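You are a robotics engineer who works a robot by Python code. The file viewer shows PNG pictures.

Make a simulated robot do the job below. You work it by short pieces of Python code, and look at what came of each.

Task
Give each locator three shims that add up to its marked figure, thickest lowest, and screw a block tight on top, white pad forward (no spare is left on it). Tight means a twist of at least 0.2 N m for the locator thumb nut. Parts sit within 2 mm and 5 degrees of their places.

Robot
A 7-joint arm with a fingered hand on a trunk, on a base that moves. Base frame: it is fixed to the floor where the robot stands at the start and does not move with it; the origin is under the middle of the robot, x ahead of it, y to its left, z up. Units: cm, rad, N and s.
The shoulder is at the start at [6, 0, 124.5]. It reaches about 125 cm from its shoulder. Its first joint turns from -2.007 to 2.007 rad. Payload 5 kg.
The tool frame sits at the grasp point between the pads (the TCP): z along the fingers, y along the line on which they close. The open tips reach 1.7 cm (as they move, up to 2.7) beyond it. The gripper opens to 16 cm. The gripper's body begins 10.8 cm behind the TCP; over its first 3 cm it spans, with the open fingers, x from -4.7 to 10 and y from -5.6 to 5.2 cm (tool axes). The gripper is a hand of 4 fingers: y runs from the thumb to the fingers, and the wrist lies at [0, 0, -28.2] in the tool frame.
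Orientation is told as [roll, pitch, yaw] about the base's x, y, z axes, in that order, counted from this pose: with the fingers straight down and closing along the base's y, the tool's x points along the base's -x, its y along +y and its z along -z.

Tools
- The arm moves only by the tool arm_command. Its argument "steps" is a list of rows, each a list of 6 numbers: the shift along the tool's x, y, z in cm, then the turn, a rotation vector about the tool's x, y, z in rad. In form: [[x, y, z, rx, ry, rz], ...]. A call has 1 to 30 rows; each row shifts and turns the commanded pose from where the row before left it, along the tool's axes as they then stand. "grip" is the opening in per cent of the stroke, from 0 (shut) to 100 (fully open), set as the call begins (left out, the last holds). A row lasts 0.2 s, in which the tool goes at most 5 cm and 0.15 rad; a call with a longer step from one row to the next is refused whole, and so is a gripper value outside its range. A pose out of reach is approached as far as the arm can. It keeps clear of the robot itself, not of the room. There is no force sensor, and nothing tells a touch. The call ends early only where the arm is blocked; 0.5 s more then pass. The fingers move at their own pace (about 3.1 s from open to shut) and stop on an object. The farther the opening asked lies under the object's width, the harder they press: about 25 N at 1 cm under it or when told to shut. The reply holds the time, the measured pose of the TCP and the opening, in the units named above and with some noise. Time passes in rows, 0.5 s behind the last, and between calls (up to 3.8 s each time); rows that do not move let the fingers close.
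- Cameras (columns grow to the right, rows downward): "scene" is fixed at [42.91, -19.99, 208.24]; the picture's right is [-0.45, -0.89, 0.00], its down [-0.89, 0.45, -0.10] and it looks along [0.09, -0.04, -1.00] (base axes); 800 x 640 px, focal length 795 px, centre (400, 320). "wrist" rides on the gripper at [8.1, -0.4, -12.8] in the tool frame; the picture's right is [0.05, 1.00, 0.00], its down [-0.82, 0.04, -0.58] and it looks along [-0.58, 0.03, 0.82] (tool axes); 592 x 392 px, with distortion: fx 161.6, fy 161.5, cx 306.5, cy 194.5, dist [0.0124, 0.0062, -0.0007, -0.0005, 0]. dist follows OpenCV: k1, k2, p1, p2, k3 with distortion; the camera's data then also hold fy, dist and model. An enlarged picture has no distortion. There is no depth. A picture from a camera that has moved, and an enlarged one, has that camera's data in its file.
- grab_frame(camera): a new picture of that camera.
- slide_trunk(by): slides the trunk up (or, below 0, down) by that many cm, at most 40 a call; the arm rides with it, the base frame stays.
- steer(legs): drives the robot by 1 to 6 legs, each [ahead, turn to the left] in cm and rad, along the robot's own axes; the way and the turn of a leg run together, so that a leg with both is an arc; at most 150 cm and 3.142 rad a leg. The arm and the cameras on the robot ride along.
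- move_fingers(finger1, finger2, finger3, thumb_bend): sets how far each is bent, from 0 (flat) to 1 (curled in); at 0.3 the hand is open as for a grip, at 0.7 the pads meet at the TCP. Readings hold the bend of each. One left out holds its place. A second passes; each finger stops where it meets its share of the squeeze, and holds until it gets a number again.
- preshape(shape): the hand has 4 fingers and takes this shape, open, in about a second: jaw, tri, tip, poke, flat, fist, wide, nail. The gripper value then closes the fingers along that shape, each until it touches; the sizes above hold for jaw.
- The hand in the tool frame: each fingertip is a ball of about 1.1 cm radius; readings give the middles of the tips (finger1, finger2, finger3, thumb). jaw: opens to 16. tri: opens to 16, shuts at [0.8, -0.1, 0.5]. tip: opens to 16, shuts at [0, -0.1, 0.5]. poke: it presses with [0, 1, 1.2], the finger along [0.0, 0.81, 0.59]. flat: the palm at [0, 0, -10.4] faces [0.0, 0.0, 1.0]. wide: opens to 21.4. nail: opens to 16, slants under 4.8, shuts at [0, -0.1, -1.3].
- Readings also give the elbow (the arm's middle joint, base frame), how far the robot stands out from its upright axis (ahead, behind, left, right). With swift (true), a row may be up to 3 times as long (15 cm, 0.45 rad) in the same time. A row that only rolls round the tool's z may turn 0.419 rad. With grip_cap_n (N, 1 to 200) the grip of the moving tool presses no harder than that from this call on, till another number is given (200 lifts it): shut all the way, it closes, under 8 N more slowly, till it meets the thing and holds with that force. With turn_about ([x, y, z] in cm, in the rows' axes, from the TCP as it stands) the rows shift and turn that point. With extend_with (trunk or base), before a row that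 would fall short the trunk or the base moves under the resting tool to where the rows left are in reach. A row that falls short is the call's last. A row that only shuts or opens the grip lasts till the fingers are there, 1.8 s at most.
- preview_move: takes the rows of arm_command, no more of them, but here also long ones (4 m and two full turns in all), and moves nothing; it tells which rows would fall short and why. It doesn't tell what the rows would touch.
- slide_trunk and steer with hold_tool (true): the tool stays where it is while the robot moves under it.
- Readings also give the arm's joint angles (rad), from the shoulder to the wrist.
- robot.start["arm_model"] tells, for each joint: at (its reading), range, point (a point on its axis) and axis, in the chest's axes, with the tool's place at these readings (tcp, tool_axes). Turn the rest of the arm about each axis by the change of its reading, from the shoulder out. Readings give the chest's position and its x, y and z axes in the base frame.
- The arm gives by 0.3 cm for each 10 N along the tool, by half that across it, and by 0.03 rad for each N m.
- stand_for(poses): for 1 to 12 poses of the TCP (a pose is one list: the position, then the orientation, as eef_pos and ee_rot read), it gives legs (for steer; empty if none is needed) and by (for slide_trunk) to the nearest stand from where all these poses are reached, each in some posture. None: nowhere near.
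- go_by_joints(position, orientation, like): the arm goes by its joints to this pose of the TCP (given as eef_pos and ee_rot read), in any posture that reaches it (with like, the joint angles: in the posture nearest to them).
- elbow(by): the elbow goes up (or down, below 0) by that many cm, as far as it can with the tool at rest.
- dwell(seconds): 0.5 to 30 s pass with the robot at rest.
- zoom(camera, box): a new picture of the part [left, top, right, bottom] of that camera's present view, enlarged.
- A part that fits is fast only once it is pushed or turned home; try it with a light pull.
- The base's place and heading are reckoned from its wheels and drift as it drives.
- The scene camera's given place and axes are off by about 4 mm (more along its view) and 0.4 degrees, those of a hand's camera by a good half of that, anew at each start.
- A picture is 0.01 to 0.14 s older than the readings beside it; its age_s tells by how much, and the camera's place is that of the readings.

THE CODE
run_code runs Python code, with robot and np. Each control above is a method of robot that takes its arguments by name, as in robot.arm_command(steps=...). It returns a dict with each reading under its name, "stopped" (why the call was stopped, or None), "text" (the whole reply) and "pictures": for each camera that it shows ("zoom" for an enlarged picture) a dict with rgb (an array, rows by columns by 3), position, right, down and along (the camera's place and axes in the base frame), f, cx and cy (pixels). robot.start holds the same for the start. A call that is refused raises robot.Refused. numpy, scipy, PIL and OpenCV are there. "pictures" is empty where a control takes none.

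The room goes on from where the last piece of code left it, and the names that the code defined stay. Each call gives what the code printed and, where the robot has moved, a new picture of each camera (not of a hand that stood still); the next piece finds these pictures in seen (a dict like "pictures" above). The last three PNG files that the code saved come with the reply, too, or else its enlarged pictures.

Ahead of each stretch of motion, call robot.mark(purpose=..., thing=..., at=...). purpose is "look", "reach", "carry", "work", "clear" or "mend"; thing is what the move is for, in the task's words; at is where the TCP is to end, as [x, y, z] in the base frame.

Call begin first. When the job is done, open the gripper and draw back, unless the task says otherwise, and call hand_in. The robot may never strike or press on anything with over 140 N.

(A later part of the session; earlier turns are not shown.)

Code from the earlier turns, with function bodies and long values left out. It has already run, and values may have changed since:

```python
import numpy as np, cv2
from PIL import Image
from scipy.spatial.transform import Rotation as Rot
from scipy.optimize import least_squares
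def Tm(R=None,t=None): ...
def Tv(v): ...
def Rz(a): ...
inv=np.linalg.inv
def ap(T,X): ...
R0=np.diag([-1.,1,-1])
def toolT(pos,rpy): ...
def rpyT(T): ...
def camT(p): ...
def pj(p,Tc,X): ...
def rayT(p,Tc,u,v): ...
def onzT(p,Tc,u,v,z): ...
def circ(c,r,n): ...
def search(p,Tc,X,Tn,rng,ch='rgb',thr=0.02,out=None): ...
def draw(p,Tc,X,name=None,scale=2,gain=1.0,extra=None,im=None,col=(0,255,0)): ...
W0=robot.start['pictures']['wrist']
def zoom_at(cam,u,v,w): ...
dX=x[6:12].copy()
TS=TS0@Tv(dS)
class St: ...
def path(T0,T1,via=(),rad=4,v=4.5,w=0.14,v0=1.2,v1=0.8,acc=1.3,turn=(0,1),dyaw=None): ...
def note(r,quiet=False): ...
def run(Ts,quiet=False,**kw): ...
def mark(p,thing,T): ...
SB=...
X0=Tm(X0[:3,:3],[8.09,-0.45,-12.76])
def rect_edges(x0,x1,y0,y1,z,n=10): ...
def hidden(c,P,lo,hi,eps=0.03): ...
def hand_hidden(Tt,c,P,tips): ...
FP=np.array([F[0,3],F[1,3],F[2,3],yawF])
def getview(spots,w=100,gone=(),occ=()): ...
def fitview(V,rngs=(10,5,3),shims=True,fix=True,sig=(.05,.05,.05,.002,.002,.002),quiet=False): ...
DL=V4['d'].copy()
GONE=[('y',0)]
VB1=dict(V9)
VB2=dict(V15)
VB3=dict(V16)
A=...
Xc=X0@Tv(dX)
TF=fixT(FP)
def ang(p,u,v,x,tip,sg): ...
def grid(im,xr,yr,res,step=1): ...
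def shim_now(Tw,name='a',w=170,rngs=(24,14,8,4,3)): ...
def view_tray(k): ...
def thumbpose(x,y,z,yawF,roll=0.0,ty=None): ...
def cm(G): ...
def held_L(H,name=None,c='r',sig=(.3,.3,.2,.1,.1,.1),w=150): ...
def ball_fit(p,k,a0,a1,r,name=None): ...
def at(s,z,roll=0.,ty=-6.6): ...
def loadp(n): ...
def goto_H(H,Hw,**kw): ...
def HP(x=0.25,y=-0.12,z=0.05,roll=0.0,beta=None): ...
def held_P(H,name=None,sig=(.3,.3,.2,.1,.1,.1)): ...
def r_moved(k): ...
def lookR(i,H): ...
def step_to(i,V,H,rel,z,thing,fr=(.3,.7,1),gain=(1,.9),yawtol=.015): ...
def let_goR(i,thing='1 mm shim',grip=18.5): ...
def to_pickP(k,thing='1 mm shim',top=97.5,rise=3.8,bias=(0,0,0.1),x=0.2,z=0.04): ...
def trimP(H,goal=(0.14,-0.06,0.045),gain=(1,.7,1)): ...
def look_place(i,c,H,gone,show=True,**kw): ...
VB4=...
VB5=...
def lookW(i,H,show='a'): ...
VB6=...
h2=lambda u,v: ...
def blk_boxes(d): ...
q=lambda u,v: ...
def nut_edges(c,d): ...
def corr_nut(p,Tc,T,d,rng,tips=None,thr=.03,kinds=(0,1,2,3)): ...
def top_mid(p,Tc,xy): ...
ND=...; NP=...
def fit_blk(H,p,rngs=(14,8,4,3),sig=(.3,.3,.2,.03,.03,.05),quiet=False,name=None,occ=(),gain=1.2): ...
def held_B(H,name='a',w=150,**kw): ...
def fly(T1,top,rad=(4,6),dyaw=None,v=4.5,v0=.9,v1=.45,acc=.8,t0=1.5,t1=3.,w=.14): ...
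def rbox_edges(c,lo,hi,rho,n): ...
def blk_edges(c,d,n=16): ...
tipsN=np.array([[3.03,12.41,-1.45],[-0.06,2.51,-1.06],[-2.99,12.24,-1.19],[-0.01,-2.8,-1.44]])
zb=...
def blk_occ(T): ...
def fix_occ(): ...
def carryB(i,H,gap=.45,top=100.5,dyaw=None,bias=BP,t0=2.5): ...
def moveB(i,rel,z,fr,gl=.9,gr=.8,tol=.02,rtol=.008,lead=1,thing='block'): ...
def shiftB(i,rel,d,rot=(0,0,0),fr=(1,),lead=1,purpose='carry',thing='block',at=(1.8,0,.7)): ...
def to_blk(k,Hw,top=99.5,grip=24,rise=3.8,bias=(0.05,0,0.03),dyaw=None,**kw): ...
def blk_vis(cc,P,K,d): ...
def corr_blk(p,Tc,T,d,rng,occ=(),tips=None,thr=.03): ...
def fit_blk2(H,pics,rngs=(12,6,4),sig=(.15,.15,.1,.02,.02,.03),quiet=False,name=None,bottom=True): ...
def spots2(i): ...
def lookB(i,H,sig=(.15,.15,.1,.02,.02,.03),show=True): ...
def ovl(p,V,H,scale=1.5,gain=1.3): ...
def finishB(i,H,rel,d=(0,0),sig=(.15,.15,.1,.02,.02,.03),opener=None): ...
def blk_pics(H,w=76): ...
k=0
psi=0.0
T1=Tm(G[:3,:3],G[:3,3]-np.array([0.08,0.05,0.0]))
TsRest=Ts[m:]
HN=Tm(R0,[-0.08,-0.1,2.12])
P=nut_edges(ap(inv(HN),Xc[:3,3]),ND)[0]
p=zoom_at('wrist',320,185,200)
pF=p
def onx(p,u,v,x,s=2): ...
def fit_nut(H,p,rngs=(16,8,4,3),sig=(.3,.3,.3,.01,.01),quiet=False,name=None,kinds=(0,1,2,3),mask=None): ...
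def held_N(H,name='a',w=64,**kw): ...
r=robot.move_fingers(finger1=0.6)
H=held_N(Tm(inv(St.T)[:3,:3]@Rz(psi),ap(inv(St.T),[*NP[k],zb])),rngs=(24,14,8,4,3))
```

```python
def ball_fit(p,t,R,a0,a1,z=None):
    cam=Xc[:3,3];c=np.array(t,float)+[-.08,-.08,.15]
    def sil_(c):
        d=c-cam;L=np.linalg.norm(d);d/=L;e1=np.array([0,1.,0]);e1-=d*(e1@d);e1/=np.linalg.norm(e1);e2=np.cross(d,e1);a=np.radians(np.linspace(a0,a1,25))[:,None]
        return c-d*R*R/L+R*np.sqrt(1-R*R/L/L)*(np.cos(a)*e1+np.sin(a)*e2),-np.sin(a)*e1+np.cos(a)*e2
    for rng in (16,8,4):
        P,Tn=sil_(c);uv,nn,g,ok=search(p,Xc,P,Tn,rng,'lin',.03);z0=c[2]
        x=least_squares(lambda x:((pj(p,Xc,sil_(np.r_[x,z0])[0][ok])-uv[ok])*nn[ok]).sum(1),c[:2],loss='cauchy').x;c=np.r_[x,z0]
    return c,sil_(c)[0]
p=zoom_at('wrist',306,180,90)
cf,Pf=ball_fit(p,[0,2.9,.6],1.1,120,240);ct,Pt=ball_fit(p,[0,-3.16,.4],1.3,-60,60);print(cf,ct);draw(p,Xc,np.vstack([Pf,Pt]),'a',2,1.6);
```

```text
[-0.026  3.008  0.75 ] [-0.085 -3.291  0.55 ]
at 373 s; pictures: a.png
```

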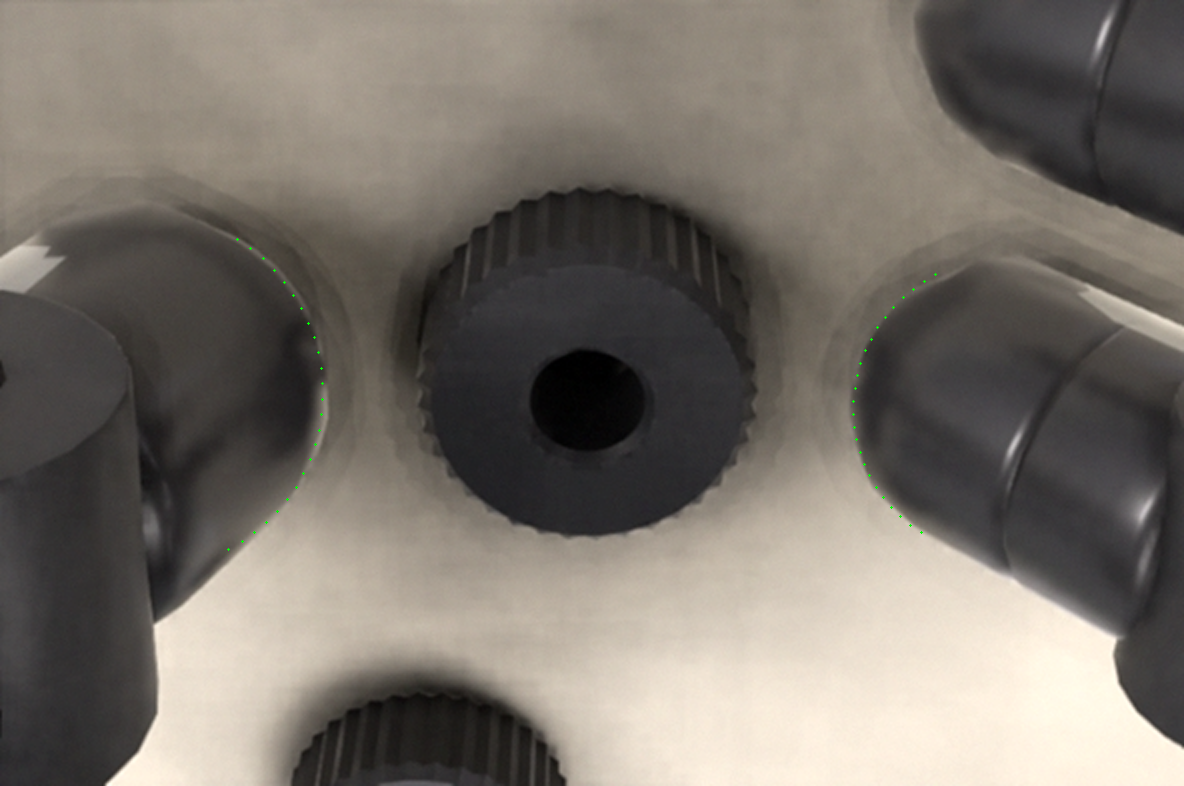

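```python
d=np.array([-0.25,0,0.05]);T1=St.C@Tm(t=d);mark('reach','thumb nut',T1);run([T1],quiet=True,grip_cap_n=8)
H=held_N(Tm(t=-d)@H,name=None)
if abs(H[0,3]+.055)<.09:
    r=robot.move_fingers(finger2=0.7,thumb_bend=0.7);note(r);print(r['bend'])
    H=held_N(H,sig=(.3,.3,.2,.05,.05))
```

```text
nut n 91 med 0.24 bottom [-0.063 -0.124  2.085] top [-0.064 -0.129  0.885] up [-0.001 -0.005 -1.   ]
t 375.1 pos [41.42, -61.56, 87.77] [-0.003, 0.004, -0.005] err [ 0.039 -0.089 -0.269  0.003  0.004  0.005] w 4.29 stopped None 
  tips [[3.02, 2.97, 0.65], [0.0, 2.44, 0.91], [-3.04, -2.45, -5.2], [0.02, -1.92, 0.64]] q [1.173, 0.911, 0.175, 1.653, -0.253, 0.597, -2.419]
[0.6, 0.62, 1.0, 0.68]
nut n 10 med 0.37 bottom [ 0.061 -0.048  2.117] top [ 0.002 -0.094  0.92 ] up [-0.05  -0.038 -0.998]
at 375 s; pictures: scene, wrist, a.png
```

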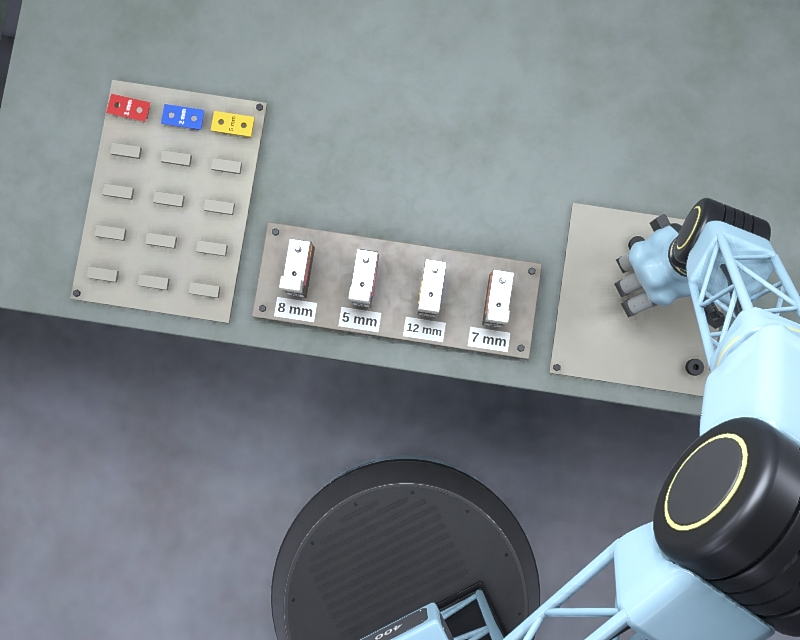

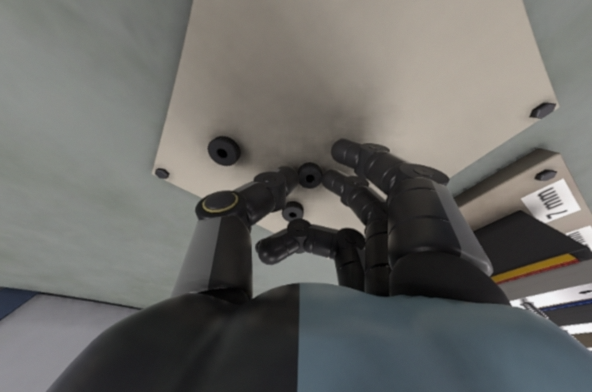

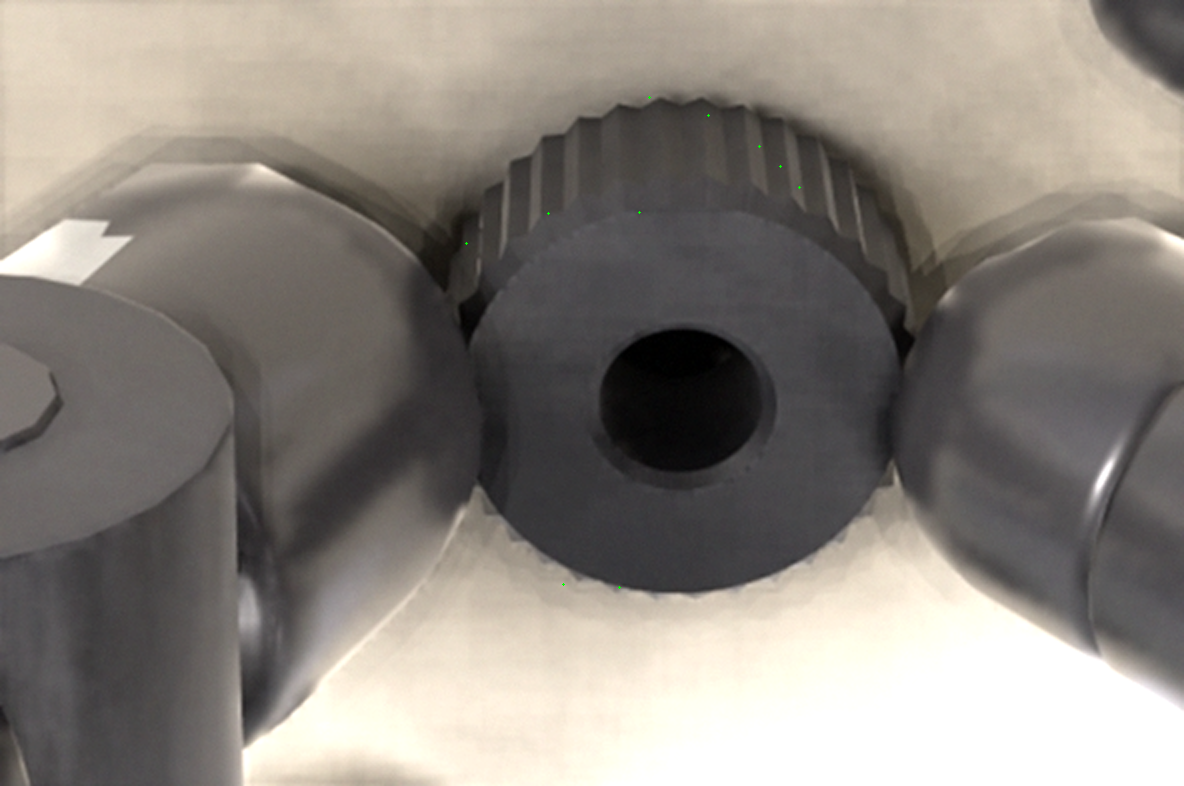

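```python
H=held_N(Tm(R0,[-0.06,0.55,2.25]),sig=(.3,.3,.3,.05,.05),name=None)
C=St.C.copy();Ts=[Tm(t=[0,0,d])@C for d in (.35,.75)];mark('carry','thumb nut',Ts[-1]);run(Ts)
H1=held_N(H,sig=(.3,.3,.3,.1,.1),rngs=(24,14,8,4,3))
```

```text
nut n 58 med 0.31 bottom [-0.005  0.326  2.169] top [-0.014  0.34   0.969] up [-0.007  0.012 -1.   ]
t 376.1 pos [41.29, -61.63, 88.41] [-0.003, 0.004, -0.005] err [ 0.169 -0.159 -0.159  0.003  0.004  0.005] w 3.65 stopped None 
  tips [[3.02, 2.97, 0.65], [0.0, 2.44, 0.91], [-3.04, -2.45, -5.2], [0.03, -1.1, 0.33]] q [1.173, 0.901, 0.176, 1.656, -0.251, 0.604, -2.419]
nut n 21 med 0.47 bottom [0.233 0.86  2.07 ] top [0.122 0.504 0.93 ] up [-0.092 -0.297 -0.95 ]
at 376 s; pictures: scene, wrist, a.png
```

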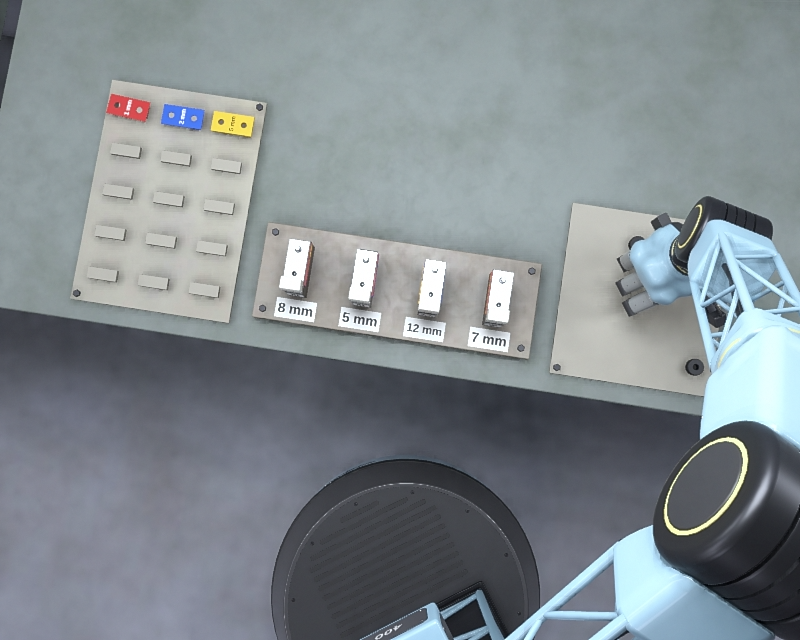

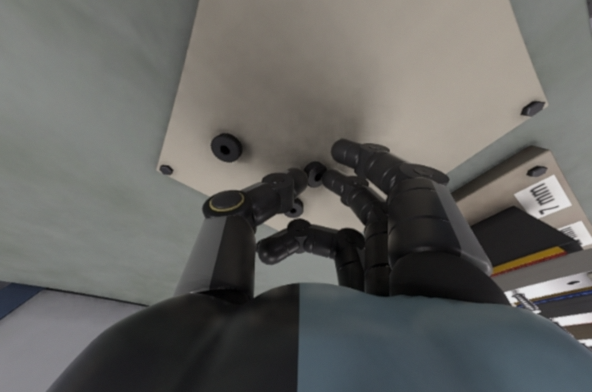

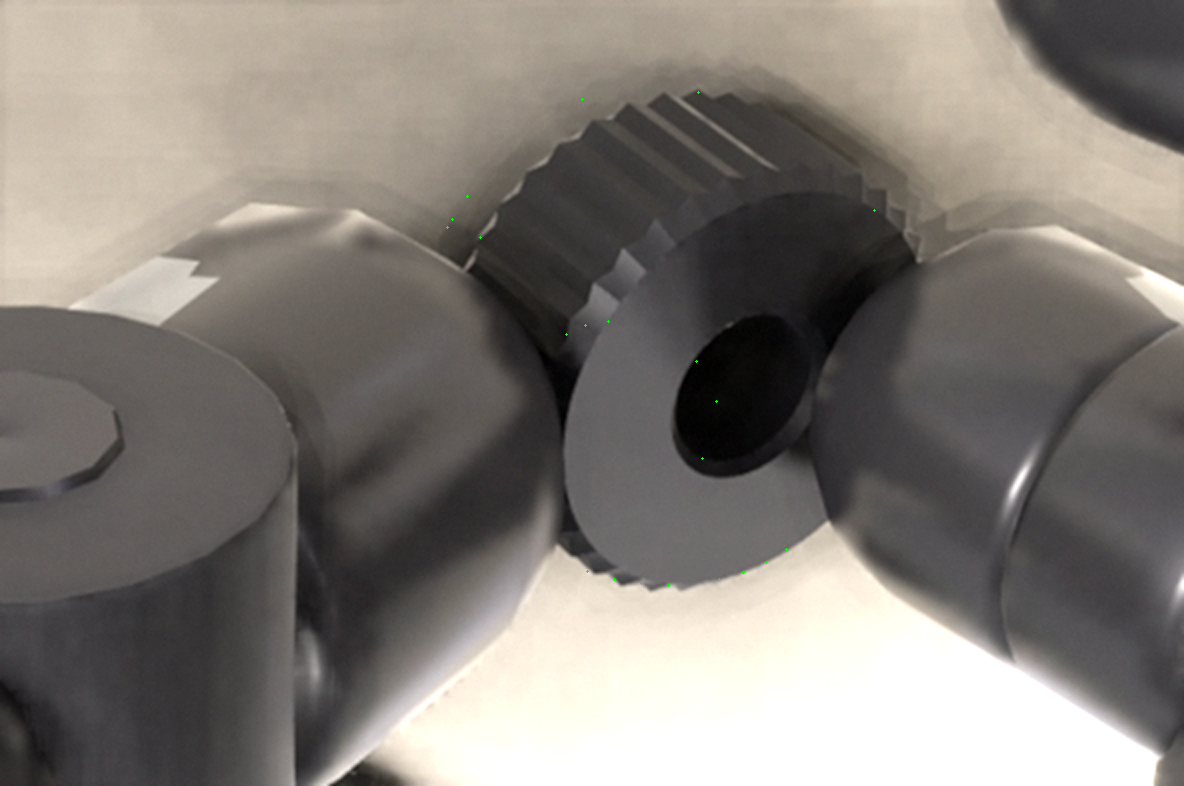

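```python
best=[]
for roll in (.5,.65,.8):
    T=Tm(t=[-0.02,0.95,1.0])@Tm(Rot.from_rotvec([roll,0,0]).as_matrix())@Tm(R0,[0,0,1.2])
    T=fit_nut(T,St.pn,rngs=(30,20,12,6,3),sig=(.5,.5,.3,.2,.2),name='a',kinds=(0,1))
Tw=St.T@T;P=ap(Tw,circ((0,0,0),1.25,36)[0]);print('lowest',P[:,2].min().round(2),'tray',zb,'hand rise',St.T[2,3]-87.5)
```

```text
nut n 38 med 0.24 bottom [0.05  0.566 2.268] top [0.032 1.181 1.238] up [-0.015  0.513 -0.858]
nut n 39 med 0.22 bottom [0.052 0.563 2.262] top [0.034 1.18  1.233] up [-0.015  0.515 -0.857]
nut n 37 med 0.19 bottom [0.057 0.562 2.256] top [0.037 1.179 1.227] up [-0.016  0.515 -0.857]
lowest 85.51 tray 85.35103809255196 hand rise 0.9099999999999966
at 376 s; pictures: a.png
```

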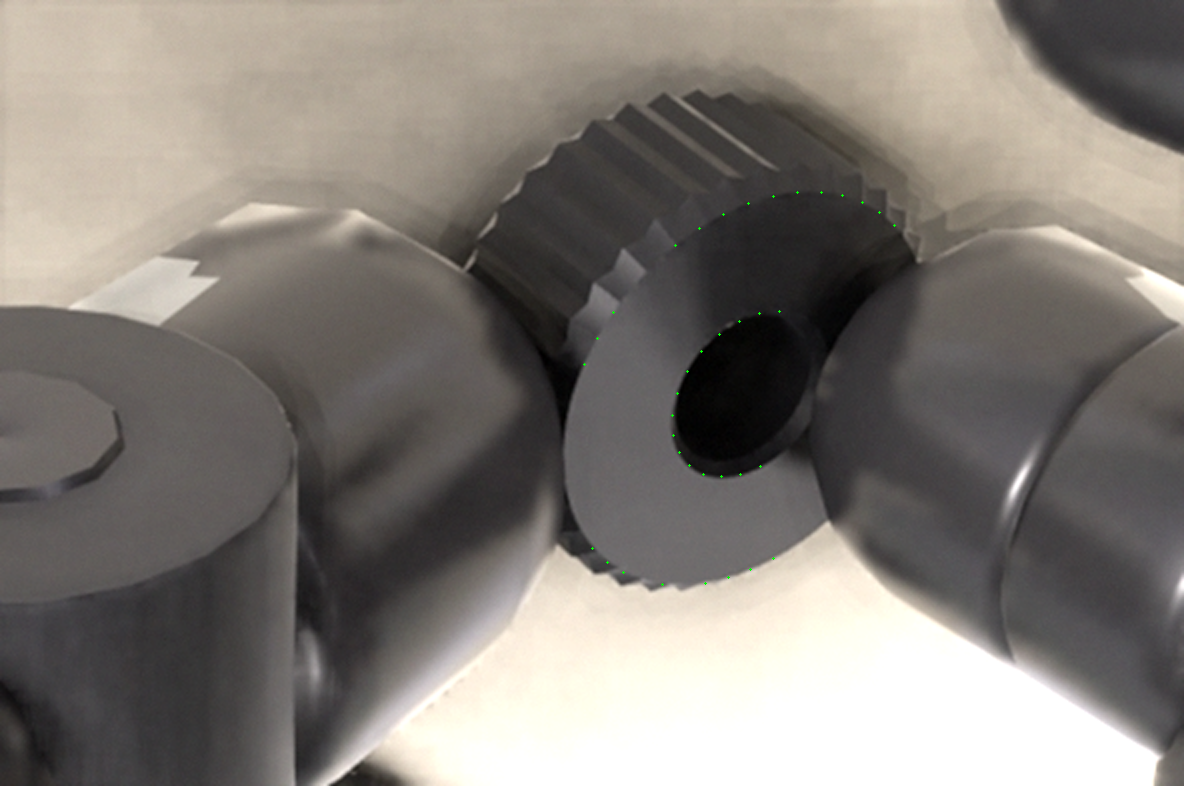

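```python
mark('mend','thumb nut',St.C);r=robot.move_fingers(finger2=0.58,thumb_bend=0.58);note(r)
T2=Tm(t=[0,0,2.2])@St.C;mark('mend','thumb nut',T2);run([Tm(t=[0,0,.9])@St.C,T2],quiet=True)
H=held_N(Tm(inv(St.T)[:3,:3]@Rz(psi),ap(inv(St.T),[*NP[0],zb])+[0,.5,0]),w=80,rngs=(40,24,14,8,4,3),sig=(.6,.6,.2,.01,.01))
```

```text
t 377.4 pos [41.28, -61.67, 88.38] [-0.002, 0.004, -0.006] err [ 0.179 -0.199 -0.129  0.002  0.004  0.006] w 5.0 stopped None 
  tips [[3.02, 2.97, 0.65], [-0.06, 3.45, 0.72], [-3.04, -2.45, -5.2], [-0.04, -2.75, 0.46]] q [1.173, 0.902, 0.176, 1.656, -0.253, 0.604, -2.419]
nut n 45 med 0.74 bottom [0.198 0.593 4.639] top [0.201 0.586 3.439] up [ 0.002 -0.006 -1.   ]
at 378 s; pictures: scene, wrist, a.png
```

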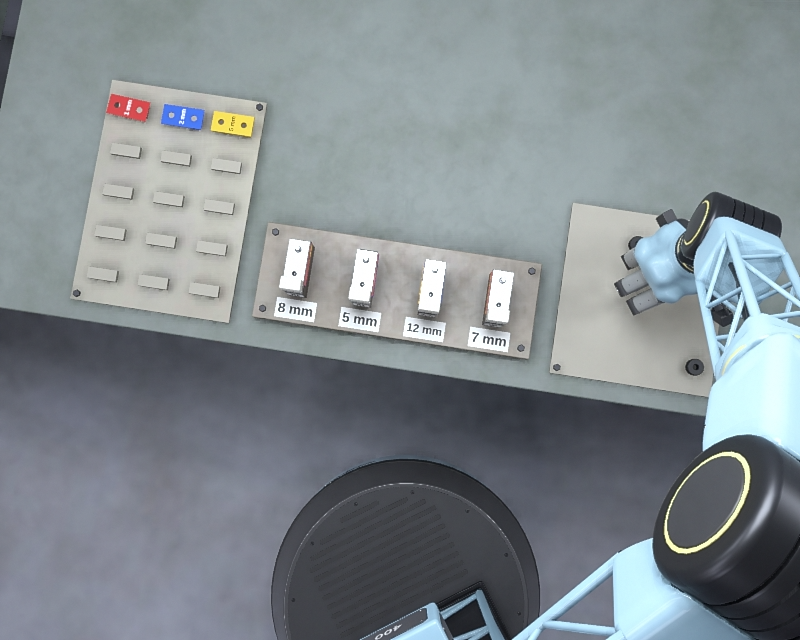

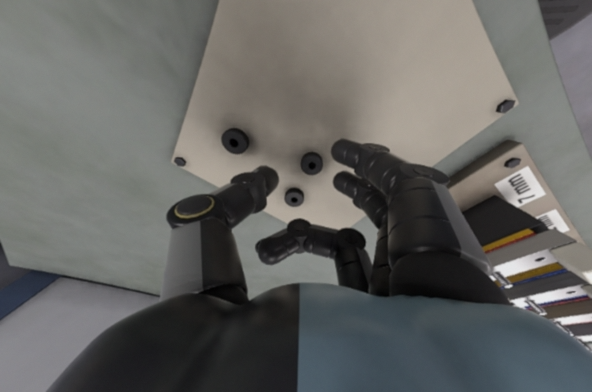

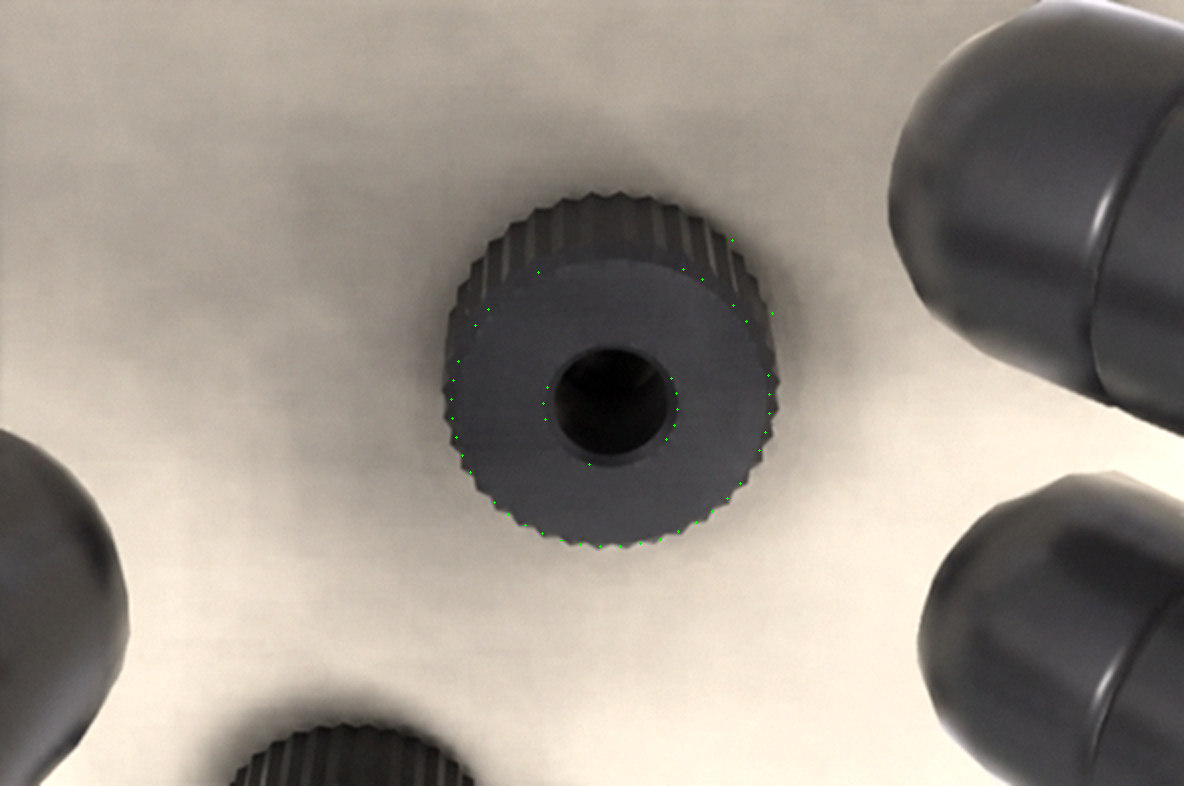

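```python
ps=robot.grab_frame(camera='scene')['pictures']['scene']
cs=np.array([ap(inv(TF),onzT(ps,TS,u,v,zb)) for u,v in [(573,203),(731,226),(711,397),(550,373)]]);print(cs.round(2))
bs=np.array([ap(inv(TF),onzT(ps,TS,u,v,zb+.4)) for u,v in [(725,231),(557,367)]]);print(bs.round(2))
pw=robot.grab_frame(camera='wrist')['pictures']['wrist'];Tc=St.T@Xc
pp=[zoom_at('wrist',u,v,w) for u,v,w in [(182,160,70),(505,105,80),(235,140,60),(500,175,110)]]
Image.fromarray(np.clip(np.vstack([np.hstack([p['rgb'] for p in pp[:2]]),np.hstack([p['rgb'] for p in pp[2:]])])*1.4,0,255).astype(np.uint8)).save('a.png')
print({k:len(v) for k,v in dict(a=VB1['pics'],b=VB2['pics']).items()},list(VB1.keys()),list(SB))
```

```text
[[ 16.86 -40.04  -1.02]
 [ 17.01 -64.91  -1.02]
 [ -9.87 -65.    -1.02]
 [-10.01 -40.12  -1.02]]
[[ 15.98 -63.93  -0.62]
 [ -8.96 -40.98  -0.62]]
{'a': 5, 'b': 7} ['T', 'tips', 'd', 'gone', 'occ', 'pw', 'C', 'pics', 'A', 'Tc'] ['b0', 'b1', 'b2', 'b3', 'n0', 'n1', 'n2', 'n3', 'c0', 'c1']
at 378 s; pictures: a.png
```

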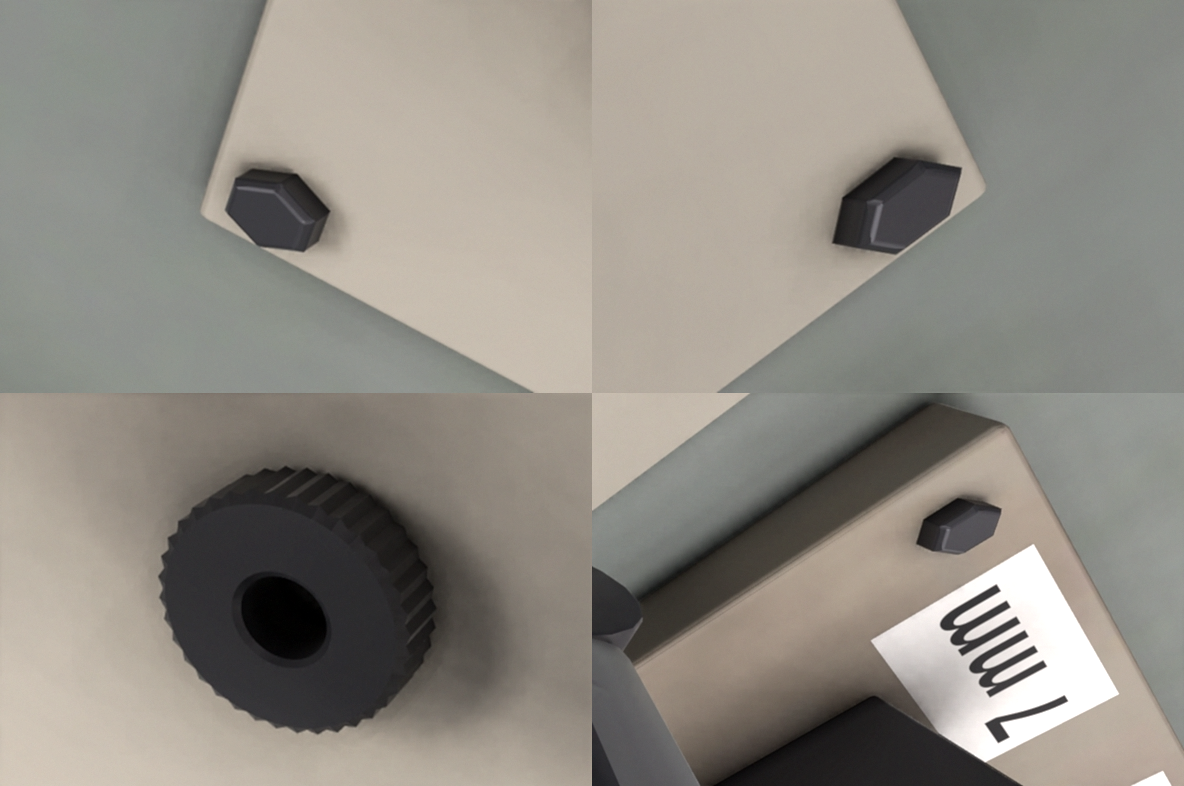

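```python
zt=zb-FP[2];TR=np.array([-10.,17,-65,-40,.1])
def tray_edges(c,tr): return rbox_edges(c,(tr[0],tr[2],zt-.5),(tr[1],tr[3],zt),tr[4],60)
def corr_tray(p,Tc,tr,rng,tips=None):
    cc=ap(inv(TF),Tc[:3,3]);P,Tn=tray_edges(cc,tr);Pw=ap(TF,P)
    uv,nn,g,ok=search(p,Tc,Pw,Tn@TF[:3,:3].T,rng,'r',.02);ok&=(P[:,2]>zt-.2)&(abs(Tn[:,2])<.5)
    if tips is not None: ok&=~hand_hidden(Tc@inv(X0@Tv(dX)),Tc[:3,3],Pw,tips)
    for To,lo,hi in fix_occ(): ok&=~hidden(ap(inv(To),Tc[:3,3]),ap(inv(To),Pw),lo,hi,-0.1)
    return (cc,ok,uv[ok],nn[ok]) if ok.sum()>3 else None
sz=[zoom_at('scene',u,v,133) for u,v in [(590,215),(710,235),(700,385),(565,370),(570,290),(725,310)]]
views=[(p,TS,None) for p in sz+list(SB.values())]+[(p,v['Tc'],tipsN) for v in (VB4,VB5,VB6) for p in v['pics']]+[(p,v['Tc'],v['tips']) for v in (VB1,VB2,VB3) for p in v['pics']]
for rng in (8,4):
    G=[(p,Tc,c_) for p,Tc,tips in views for c_ in [corr_tray(p,Tc,TR,rng,tips)] if c_]
    def f(x):
        res=np.concatenate([((pj(p,Tc,ap(TF,tray_edges(cc,x)[0][ok]))-uv)*nn).sum(1) for p,Tc,(cc,ok,uv,nn) in G]);return np.r_[np.sign(res)*np.sqrt(np.log1p(res**2)),(x[4]-.1)/.03]
    r=least_squares(f,TR,x_scale='jac');TR=r.x;print(len(r.fun),np.median(abs(r.fun)).round(2),TR.round(3))
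def look_tray(quiet=False):
    pw=robot.grab_frame(camera='wrist')['pictures']['wrist'];T0=camT(pw)@inv(X0);x=np.r_[DL[:3]*0,0,0,0];Tc=T0@Xc
    P=ap(TF,rect_edges(TR[0],TR[1],TR[2],TR[3],zt,9)[0]);uv=pj(pw,Tc,P);vis=(uv[:,0]>20)&(uv[:,0]<572)&(uv[:,1]>15)&(uv[:,1]<280)&~hand_hidden(T0,Tc[:3,3],P,St.tips)&(((P-Tc[:3,3])@Tc[:3,2])>1)
    cs=[]
    for q in uv[vis]:
        if all(abs(q[0]-c[0])>50 or abs(q[1]-c[1])>33 for c in cs): cs.append(q)
    pics=[zoom_at('wrist',*c,110) for c in cs[:12]]
    for rng in (24,12,6,3):
        Tc=T0@Tv(x)@Xc;G=[(p,ap(TF,tray_edges(c_[0],TR)[0][c_[1]]),c_[2],c_[3]) for p in pics for c_ in [corr_tray(p,Tc,TR,rng,St.tips)] if c_]
        def f(x):
            Tc=T0@Tv(x)@Xc;res=np.concatenate([((pj(p,Tc,X)-uv)*n).sum(1) for p,X,uv,n in G]);sc=max(.7,rng/5)
            return np.r_[np.sign(res)*sc*np.sqrt(np.log1p((res/sc)**2))/2,x/np.array([.2,.2,.2,.003,.003,.003])]
        r=least_squares(f,x,x_scale='jac');x=r.x
    A=T0@Tv(x)
    if not quiet: print('tray view pics',len(pics),'n',len(r.fun),'med',(2*np.median(abs(r.fun))).round(2),'d',x.round(3),'act',A[:3,3].round(3),'over tray',round(A[2,3]-zb,3))
    return A
def nut_on_tray(A,xy,name=None):
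    """nut's place on the tray by the middle of its bore and rim"""
    H=Tm(inv(A)[:3,:3]@Rz(rpyT(A)[2]),ap(inv(A),[*xy,zb]));H=held_N(H,name=name,rngs=(30,16,8,4),sig=(.5,.5,.002,.001,.001),quiet=True)
    return H,(A@H)[:2,3]
A=look_tray();A=look_tray()
for j in (1,2): print(j,nut_on_tray(A,NP[j])[1]-NP[j])
H,xy=nut_on_tray(A,NP[0]+[0,.5],'a');print(H[:3,3],xy)
```

```text
Traceback (most recent call last):
  File "code232", line 15, in <module>
    r=least_squares(f,TR,x_scale='jac');TR=r.x;print(len(r.fun),np.median(abs(r.fun)).round(2),TR.round(3))
  File "code232", line 14, in f
    res=np.concatenate([((pj(p,Tc,ap(TF,tray_edges(cc,x)[0][ok]))-uv)*nn).sum(1) for p,Tc,(cc,ok,uv,nn) in G]);return np.r_[np.sign(res)*np.sqrt(np.log1p(res**2)),(x[4]-.1)/.03]
                                        ~~~~~~~~~~~~~~~~~~~^^^^
IndexError: boolean index did not match indexed array along axis 0; size of axis is 240 but size of corresponding boolean axis is 360
at 378 s; pictures: 1764_zoom.png, 1765_zoom.png, 1766_zoom.png
```

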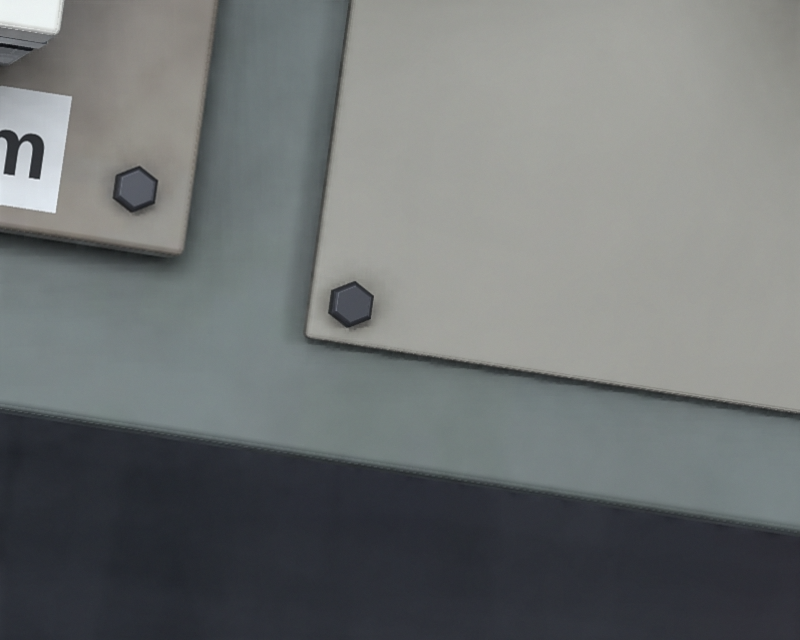

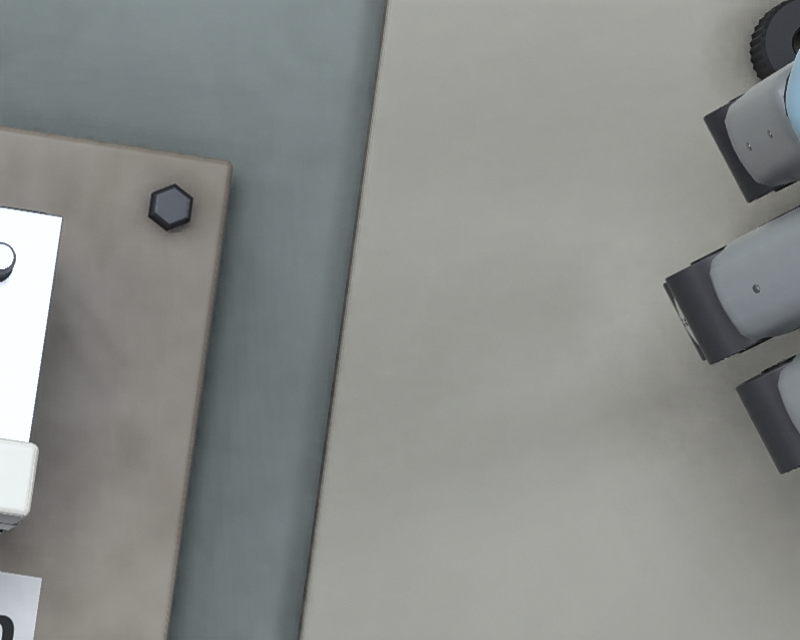

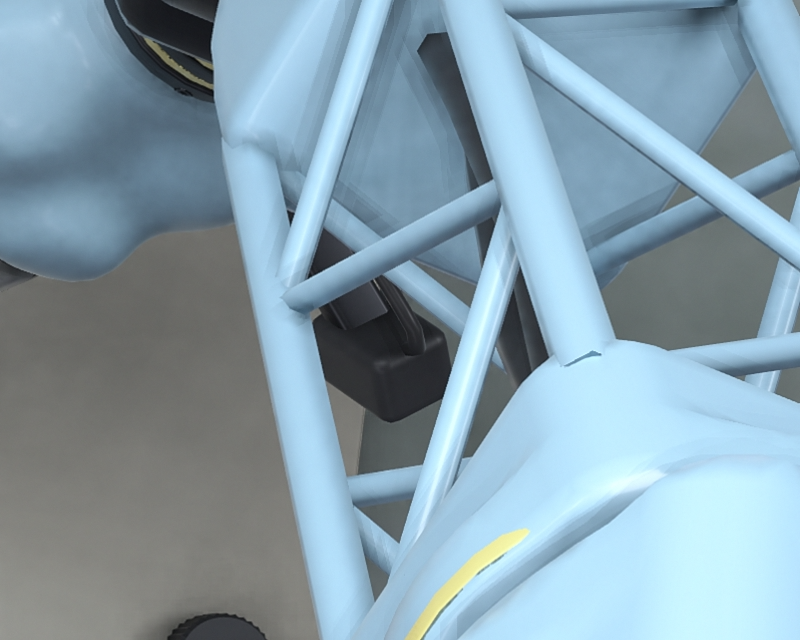

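```python
def tray_edges(c,tr):
    r=tr[4];P,Tn=rect_edges(tr[0]+r,tr[1]-r,tr[2]+r,tr[3]-r,zt-r,60);O=np.repeat([[0,-1,0],[1,0,0],[0,1,0],[-1,0,0]],60,0).astype(float)
    N=np.cross(P-c,Tn);N/=np.linalg.norm(N,axis=1)[:,None];N*=np.sign((N*(O+[0,0,.5])).sum(1))[:,None]
    return P+r*N,Tn,((P-c)*O).sum(1)>0
def corr_tray(p,Tc,tr,rng,tips=None):
    cc=ap(inv(TF),Tc[:3,3]);P,Tn,ins=tray_edges(cc,tr);Pw=ap(TF,P)
    uv,nn,g,ok=search(p,Tc,Pw,Tn@TF[:3,:3].T,rng,'r',.015);ok&=ins
    if tips is not None: ok&=~hand_hidden(Tc@inv(X0@Tv(dX)),Tc[:3,3],Pw,tips)
    return (cc,ok,uv[ok],nn[ok]) if ok.sum()>3 else None
TR=np.array([-10.,17,-65,-40,.1]);TR0=TR.copy()
views=[(p,TS,None) for p in list(SB.values())]+[(p,v['Tc'],tipsN) for v in (VB4,VB5,VB6) for p in v['pics']]+[(p,v['Tc'],v['tips']) for v in (VB1,VB2,VB3) for p in v['pics']]
for rng in (8,4):
    G=[(p,Tc,c_) for p,Tc,tips in views for c_ in [corr_tray(p,Tc,TR,rng,tips)] if c_]
    def f(x):
        res=np.concatenate([((pj(p,Tc,ap(TF,tray_edges(cc,x)[0][ok]))-uv)*nn).sum(1) for p,Tc,(cc,ok,uv,nn) in G]);return np.r_[np.sign(res)*np.sqrt(np.log1p(res**2)),(x-TR0)/[.1,.1,.1,.1,.02]]
    r=least_squares(f,TR,x_scale='jac');TR=r.x;print(len(r.fun),np.median(abs(r.fun)).round(2),TR.round(3),sum(c_[1].reshape(4,60).sum(1) for _,_,c_ in G))
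def look_tray(quiet=False,nuts=()):
    pw=robot.grab_frame(camera='wrist')['pictures']['wrist'];T0=camT(pw)@inv(X0);x=np.zeros(6);Tc=T0@Xc
    P=ap(TF,rect_edges(TR[0],TR[1],TR[2],TR[3],zt,9)[0]);uv=pj(pw,Tc,P);vis=(uv[:,0]>20)&(uv[:,0]<572)&(uv[:,1]>15)&(uv[:,1]<280)&~hand_hidden(T0,Tc[:3,3],P,St.tips)&(((P-Tc[:3,3])@Tc[:3,2])>1)
    cs=[]
    for q in uv[vis]:
        if all(abs(q[0]-c[0])>50 or abs(q[1]-c[1])>33 for c in cs): cs.append(q)
    pics=[zoom_at('wrist',*c,110) for c in cs[:12]]
    for rng in (24,12,6,3):
        Tc=T0@Tv(x)@Xc;G=[(p,ap(TF,tray_edges(c_[0],TR)[0][c_[1]]),c_[2],c_[3]) for p in pics for c_ in [corr_tray(p,Tc,TR,rng,St.tips)] if c_]
        def f(x):
            Tc=T0@Tv(x)@Xc;res=np.concatenate([((pj(p,Tc,X)-uv)*n).sum(1) for p,X,uv,n in G]);sc=max(.7,rng/5)
            return np.r_[np.sign(res)*sc*np.sqrt(np.log1p((res/sc)**2))/2,x/np.array([.2,.2,.2,.003,.003,.003])]
        r=least_squares(f,x,x_scale='jac');x=r.x
    A=T0@Tv(x);St.pt=pics
    if not quiet: print('tray view pics',len(pics),'n',len(r.fun),'med',(2*np.median(abs(r.fun))).round(2),'d',x.round(3),'act',A[:3,3].round(3),'over tray',round(A[2,3]-zb,3))
    return A
def nut_on_tray(A,xy,name=None):
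    H=Tm(inv(A)[:3,:3]@Rz(rpyT(A)[2]),ap(inv(A),[*xy,zb]));H=held_N(H,name=name,rngs=(30,16,8,4),sig=(.5,.5,.002,.001,.001),quiet=True)
    return H,(A@H)[:2,3]
A=look_tray();A=look_tray()
for j in (1,2): print(j,nut_on_tray(A,NP[j])[1]-NP[j])
H,xy=nut_on_tray(A,NP[0]+[0,.5],'a');print(H[:3,3],xy)
V=getview([ap(TF,s) for s in [(-6,-30,0),(-1,-30,4),(-6,-20,0),(-2,-20,4)]],gone=GONE);V['occ']=fix_occ();fitview(V,sig=(.2,.2,.2,.003,.003,.003),rngs=(20,12,7,4,3),shims=False);
```

```text
582 0.15 [ -9.996  16.987 -64.97  -40.      0.132] [335 200   0  42]
596 0.15 [ -9.997  16.988 -64.97  -40.      0.133] [345 204   0  42]
tray view pics 9 n 137 med 0.12 d [-0.081  0.065  0.07   0.001  0.001  0.002] act [ 41.339 -61.392  90.483] over tray 5.132
tray view pics 9 n 138 med 0.13 d [-0.081  0.064  0.07   0.001  0.001  0.002] act [ 41.339 -61.393  90.482] over tray 5.131
1 [ 0.008 -0.012]
2 [-0.005 -0.041]
[-0.051  0.643  5.128] [ 41.381 -60.777]
view n 145 med 0.29 d [-0.171 -0.024  0.064 -0.     0.005 -0.001] act [ 41.429 -61.482  90.489] [-0.004  0.007 -0.004]
at 378 s; pictures: a.png
```

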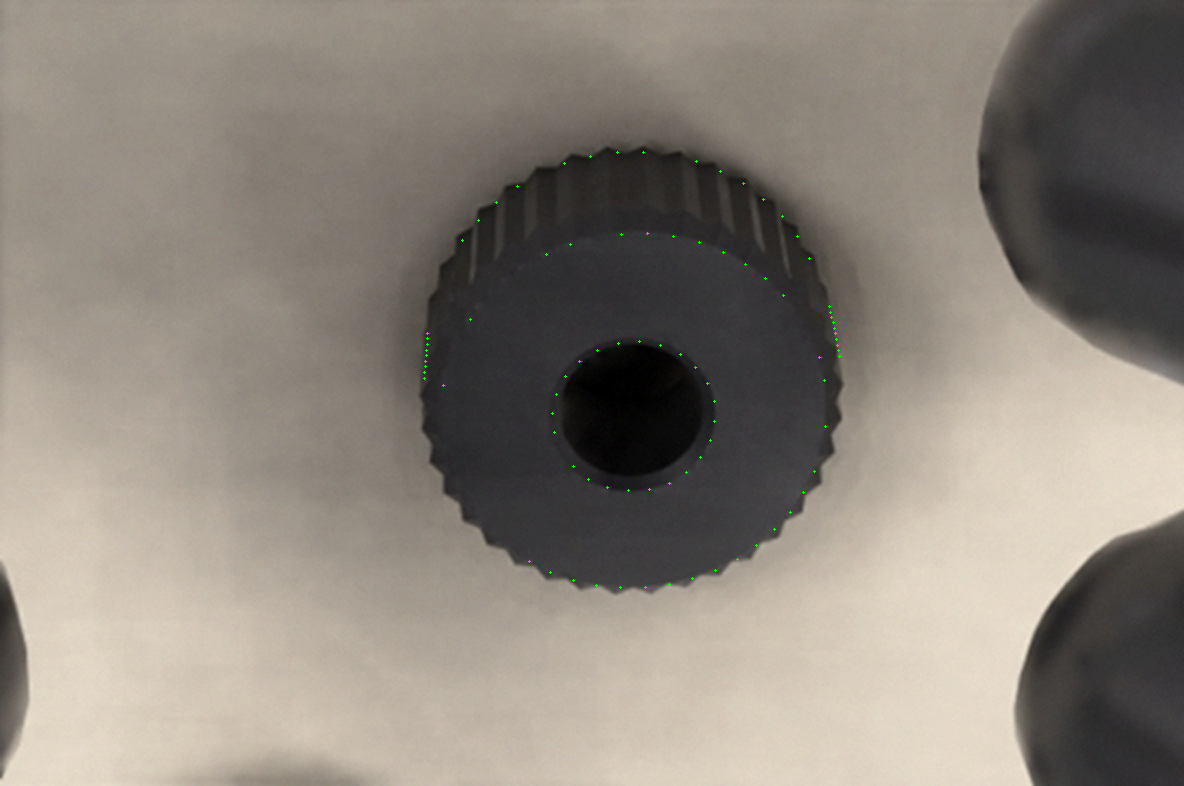

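```python
NP[0]=xy
HNn=Tm(R0,[-0.055,-0.04,0.86])
G=toolT([*NP[0],zb],[0,0,psi])@Tm(R0.T)@inv(HNn) if False else Tm(Rz(psi),[*NP[0],zb])@inv(HNn)
T1=Tm(G[:3,:3],St.C[:3,3]+G[:3,3]-A[:3,3]+[0,0,0.08]);print(rpyT(T1),T1[:3,3])
mark('reach','thumb nut',T1);r=robot.preshape(shape='nail');note(r,True)
run([St.C],grip=21,grip_cap_n=200,quiet=True)
Ts=path(St.C,T1,v=1.5,v0=.8,v1=.25,acc=.5);print(len(Ts));run(Ts)
A=look_tray();H,xy=nut_on_tray(A,NP[0],'a');print(H[:3,3],xy-NP[0])
```

```text
[0. 0. 0.] [ 41.446 -60.815  86.26 ]
5
t 383.6 pos [41.26, -60.73, 86.3] [-0.005, 0.004, -0.007] err [ 0.186  0.085 -0.04   0.005  0.004  0.007] w 3.41 stopped None 
  tips [[3.0, 12.15, -1.18], [0.03, 2.62, -1.21], [-3.03, 12.17, -1.23], [0.03, -2.96, -1.28]] q [1.166, 0.925, 0.171, 1.669, -0.264, 0.569, -2.403]
tray view pics 9 n 165 med 0.12 d [-0.002  0.153  0.202 -0.001 -0.001 -0.001] act [ 41.271 -60.721  86.251] over tray 0.9
[-0.122 -0.059  0.899] [ 0.008 -0.007]
at 384 s; pictures: scene, wrist, a.png
```

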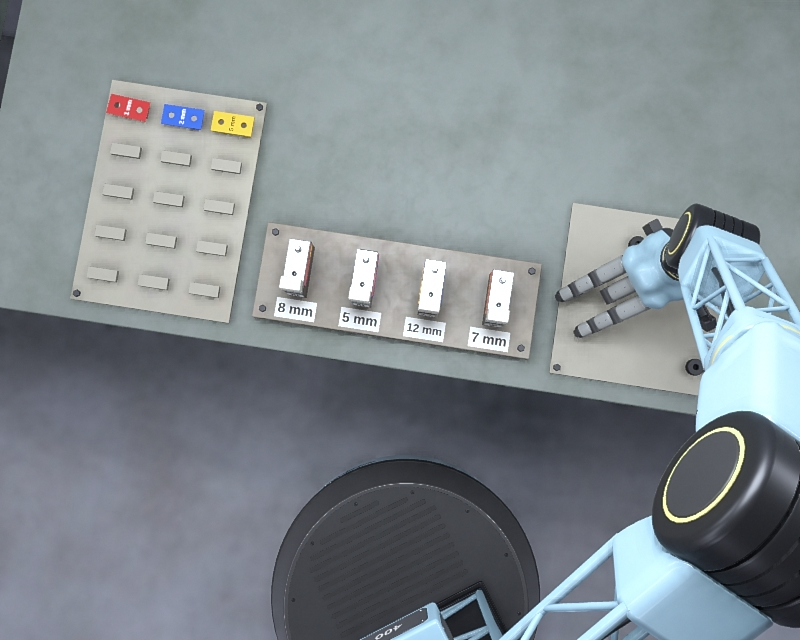

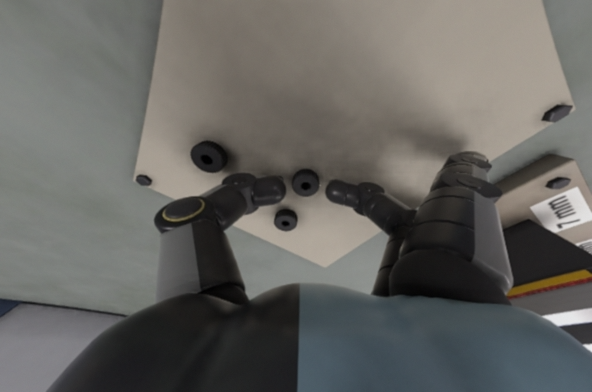

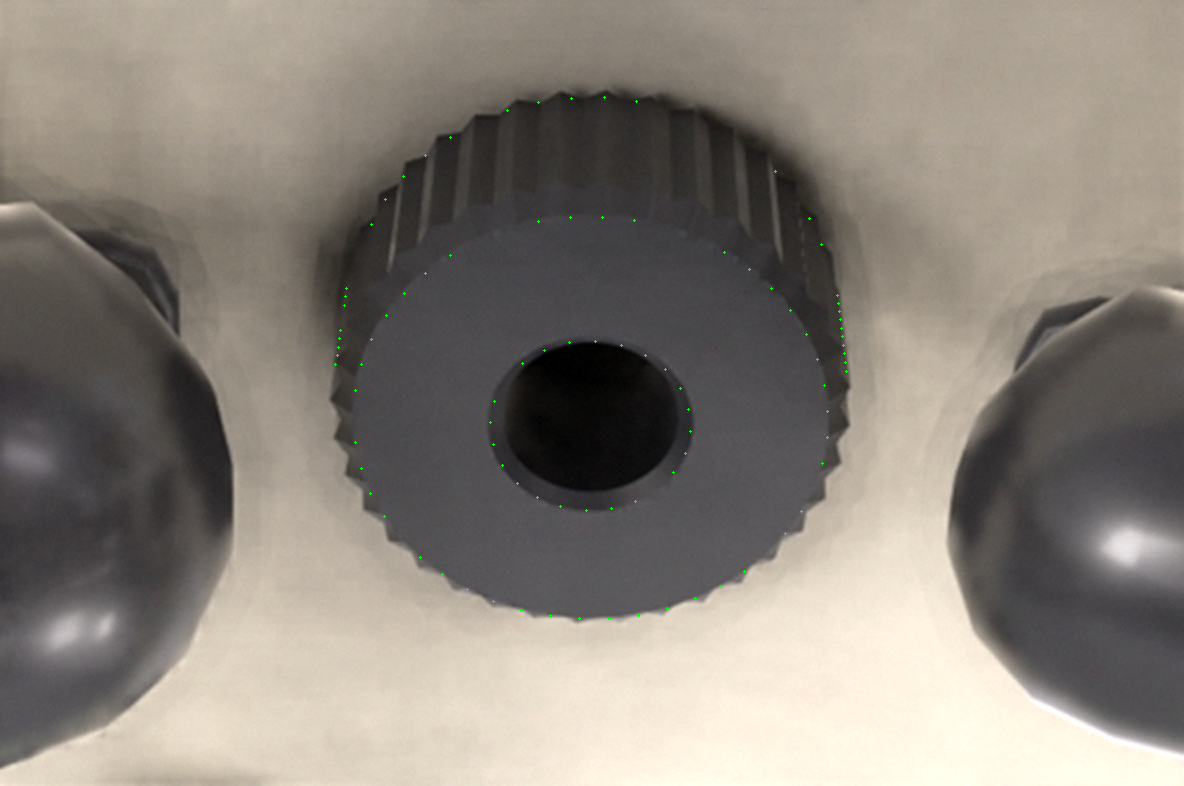

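```python
d=np.array([-0.05,0,0.06]);T1=St.C@Tm(t=d);mark('reach','thumb nut',T1);run([T1]*4,grip=8,grip_cap_n=3)
A=look_tray();H,xy=nut_on_tray(A,NP[0]);print(H[:3,3],xy-NP[0]);H1=held_N(H,sig=(.3,.3,.03,.1,.1))
```

```text
t 385.3 pos [41.26, -60.7, 86.34] [-0.005, 0.004, -0.007] err [ 0.236  0.115 -0.14   0.005  0.004  0.007] w 1.63 stopped None 
  tips [[3.02, 11.55, -0.54], [0.03, 1.76, -1.02], [-2.97, 11.78, -0.93], [-0.09, -2.38, -1.39]] q [1.168, 0.925, 0.171, 1.669, -0.264, 0.569, -2.403]
tray view pics 9 n 166 med 0.13 d [-0.009  0.15   0.192 -0.001 -0.001 -0.001] act [ 41.27  -60.689  86.302] over tray 0.951
[-0.132 -0.204  0.952] [ 0.016 -0.121]
nut n 56 med 0.31 bottom [-0.11  -0.218  0.931] top [-0.118 -0.195 -0.269] up [-0.007  0.019 -1.   ]
at 385 s; pictures: scene, wrist, a.png
```

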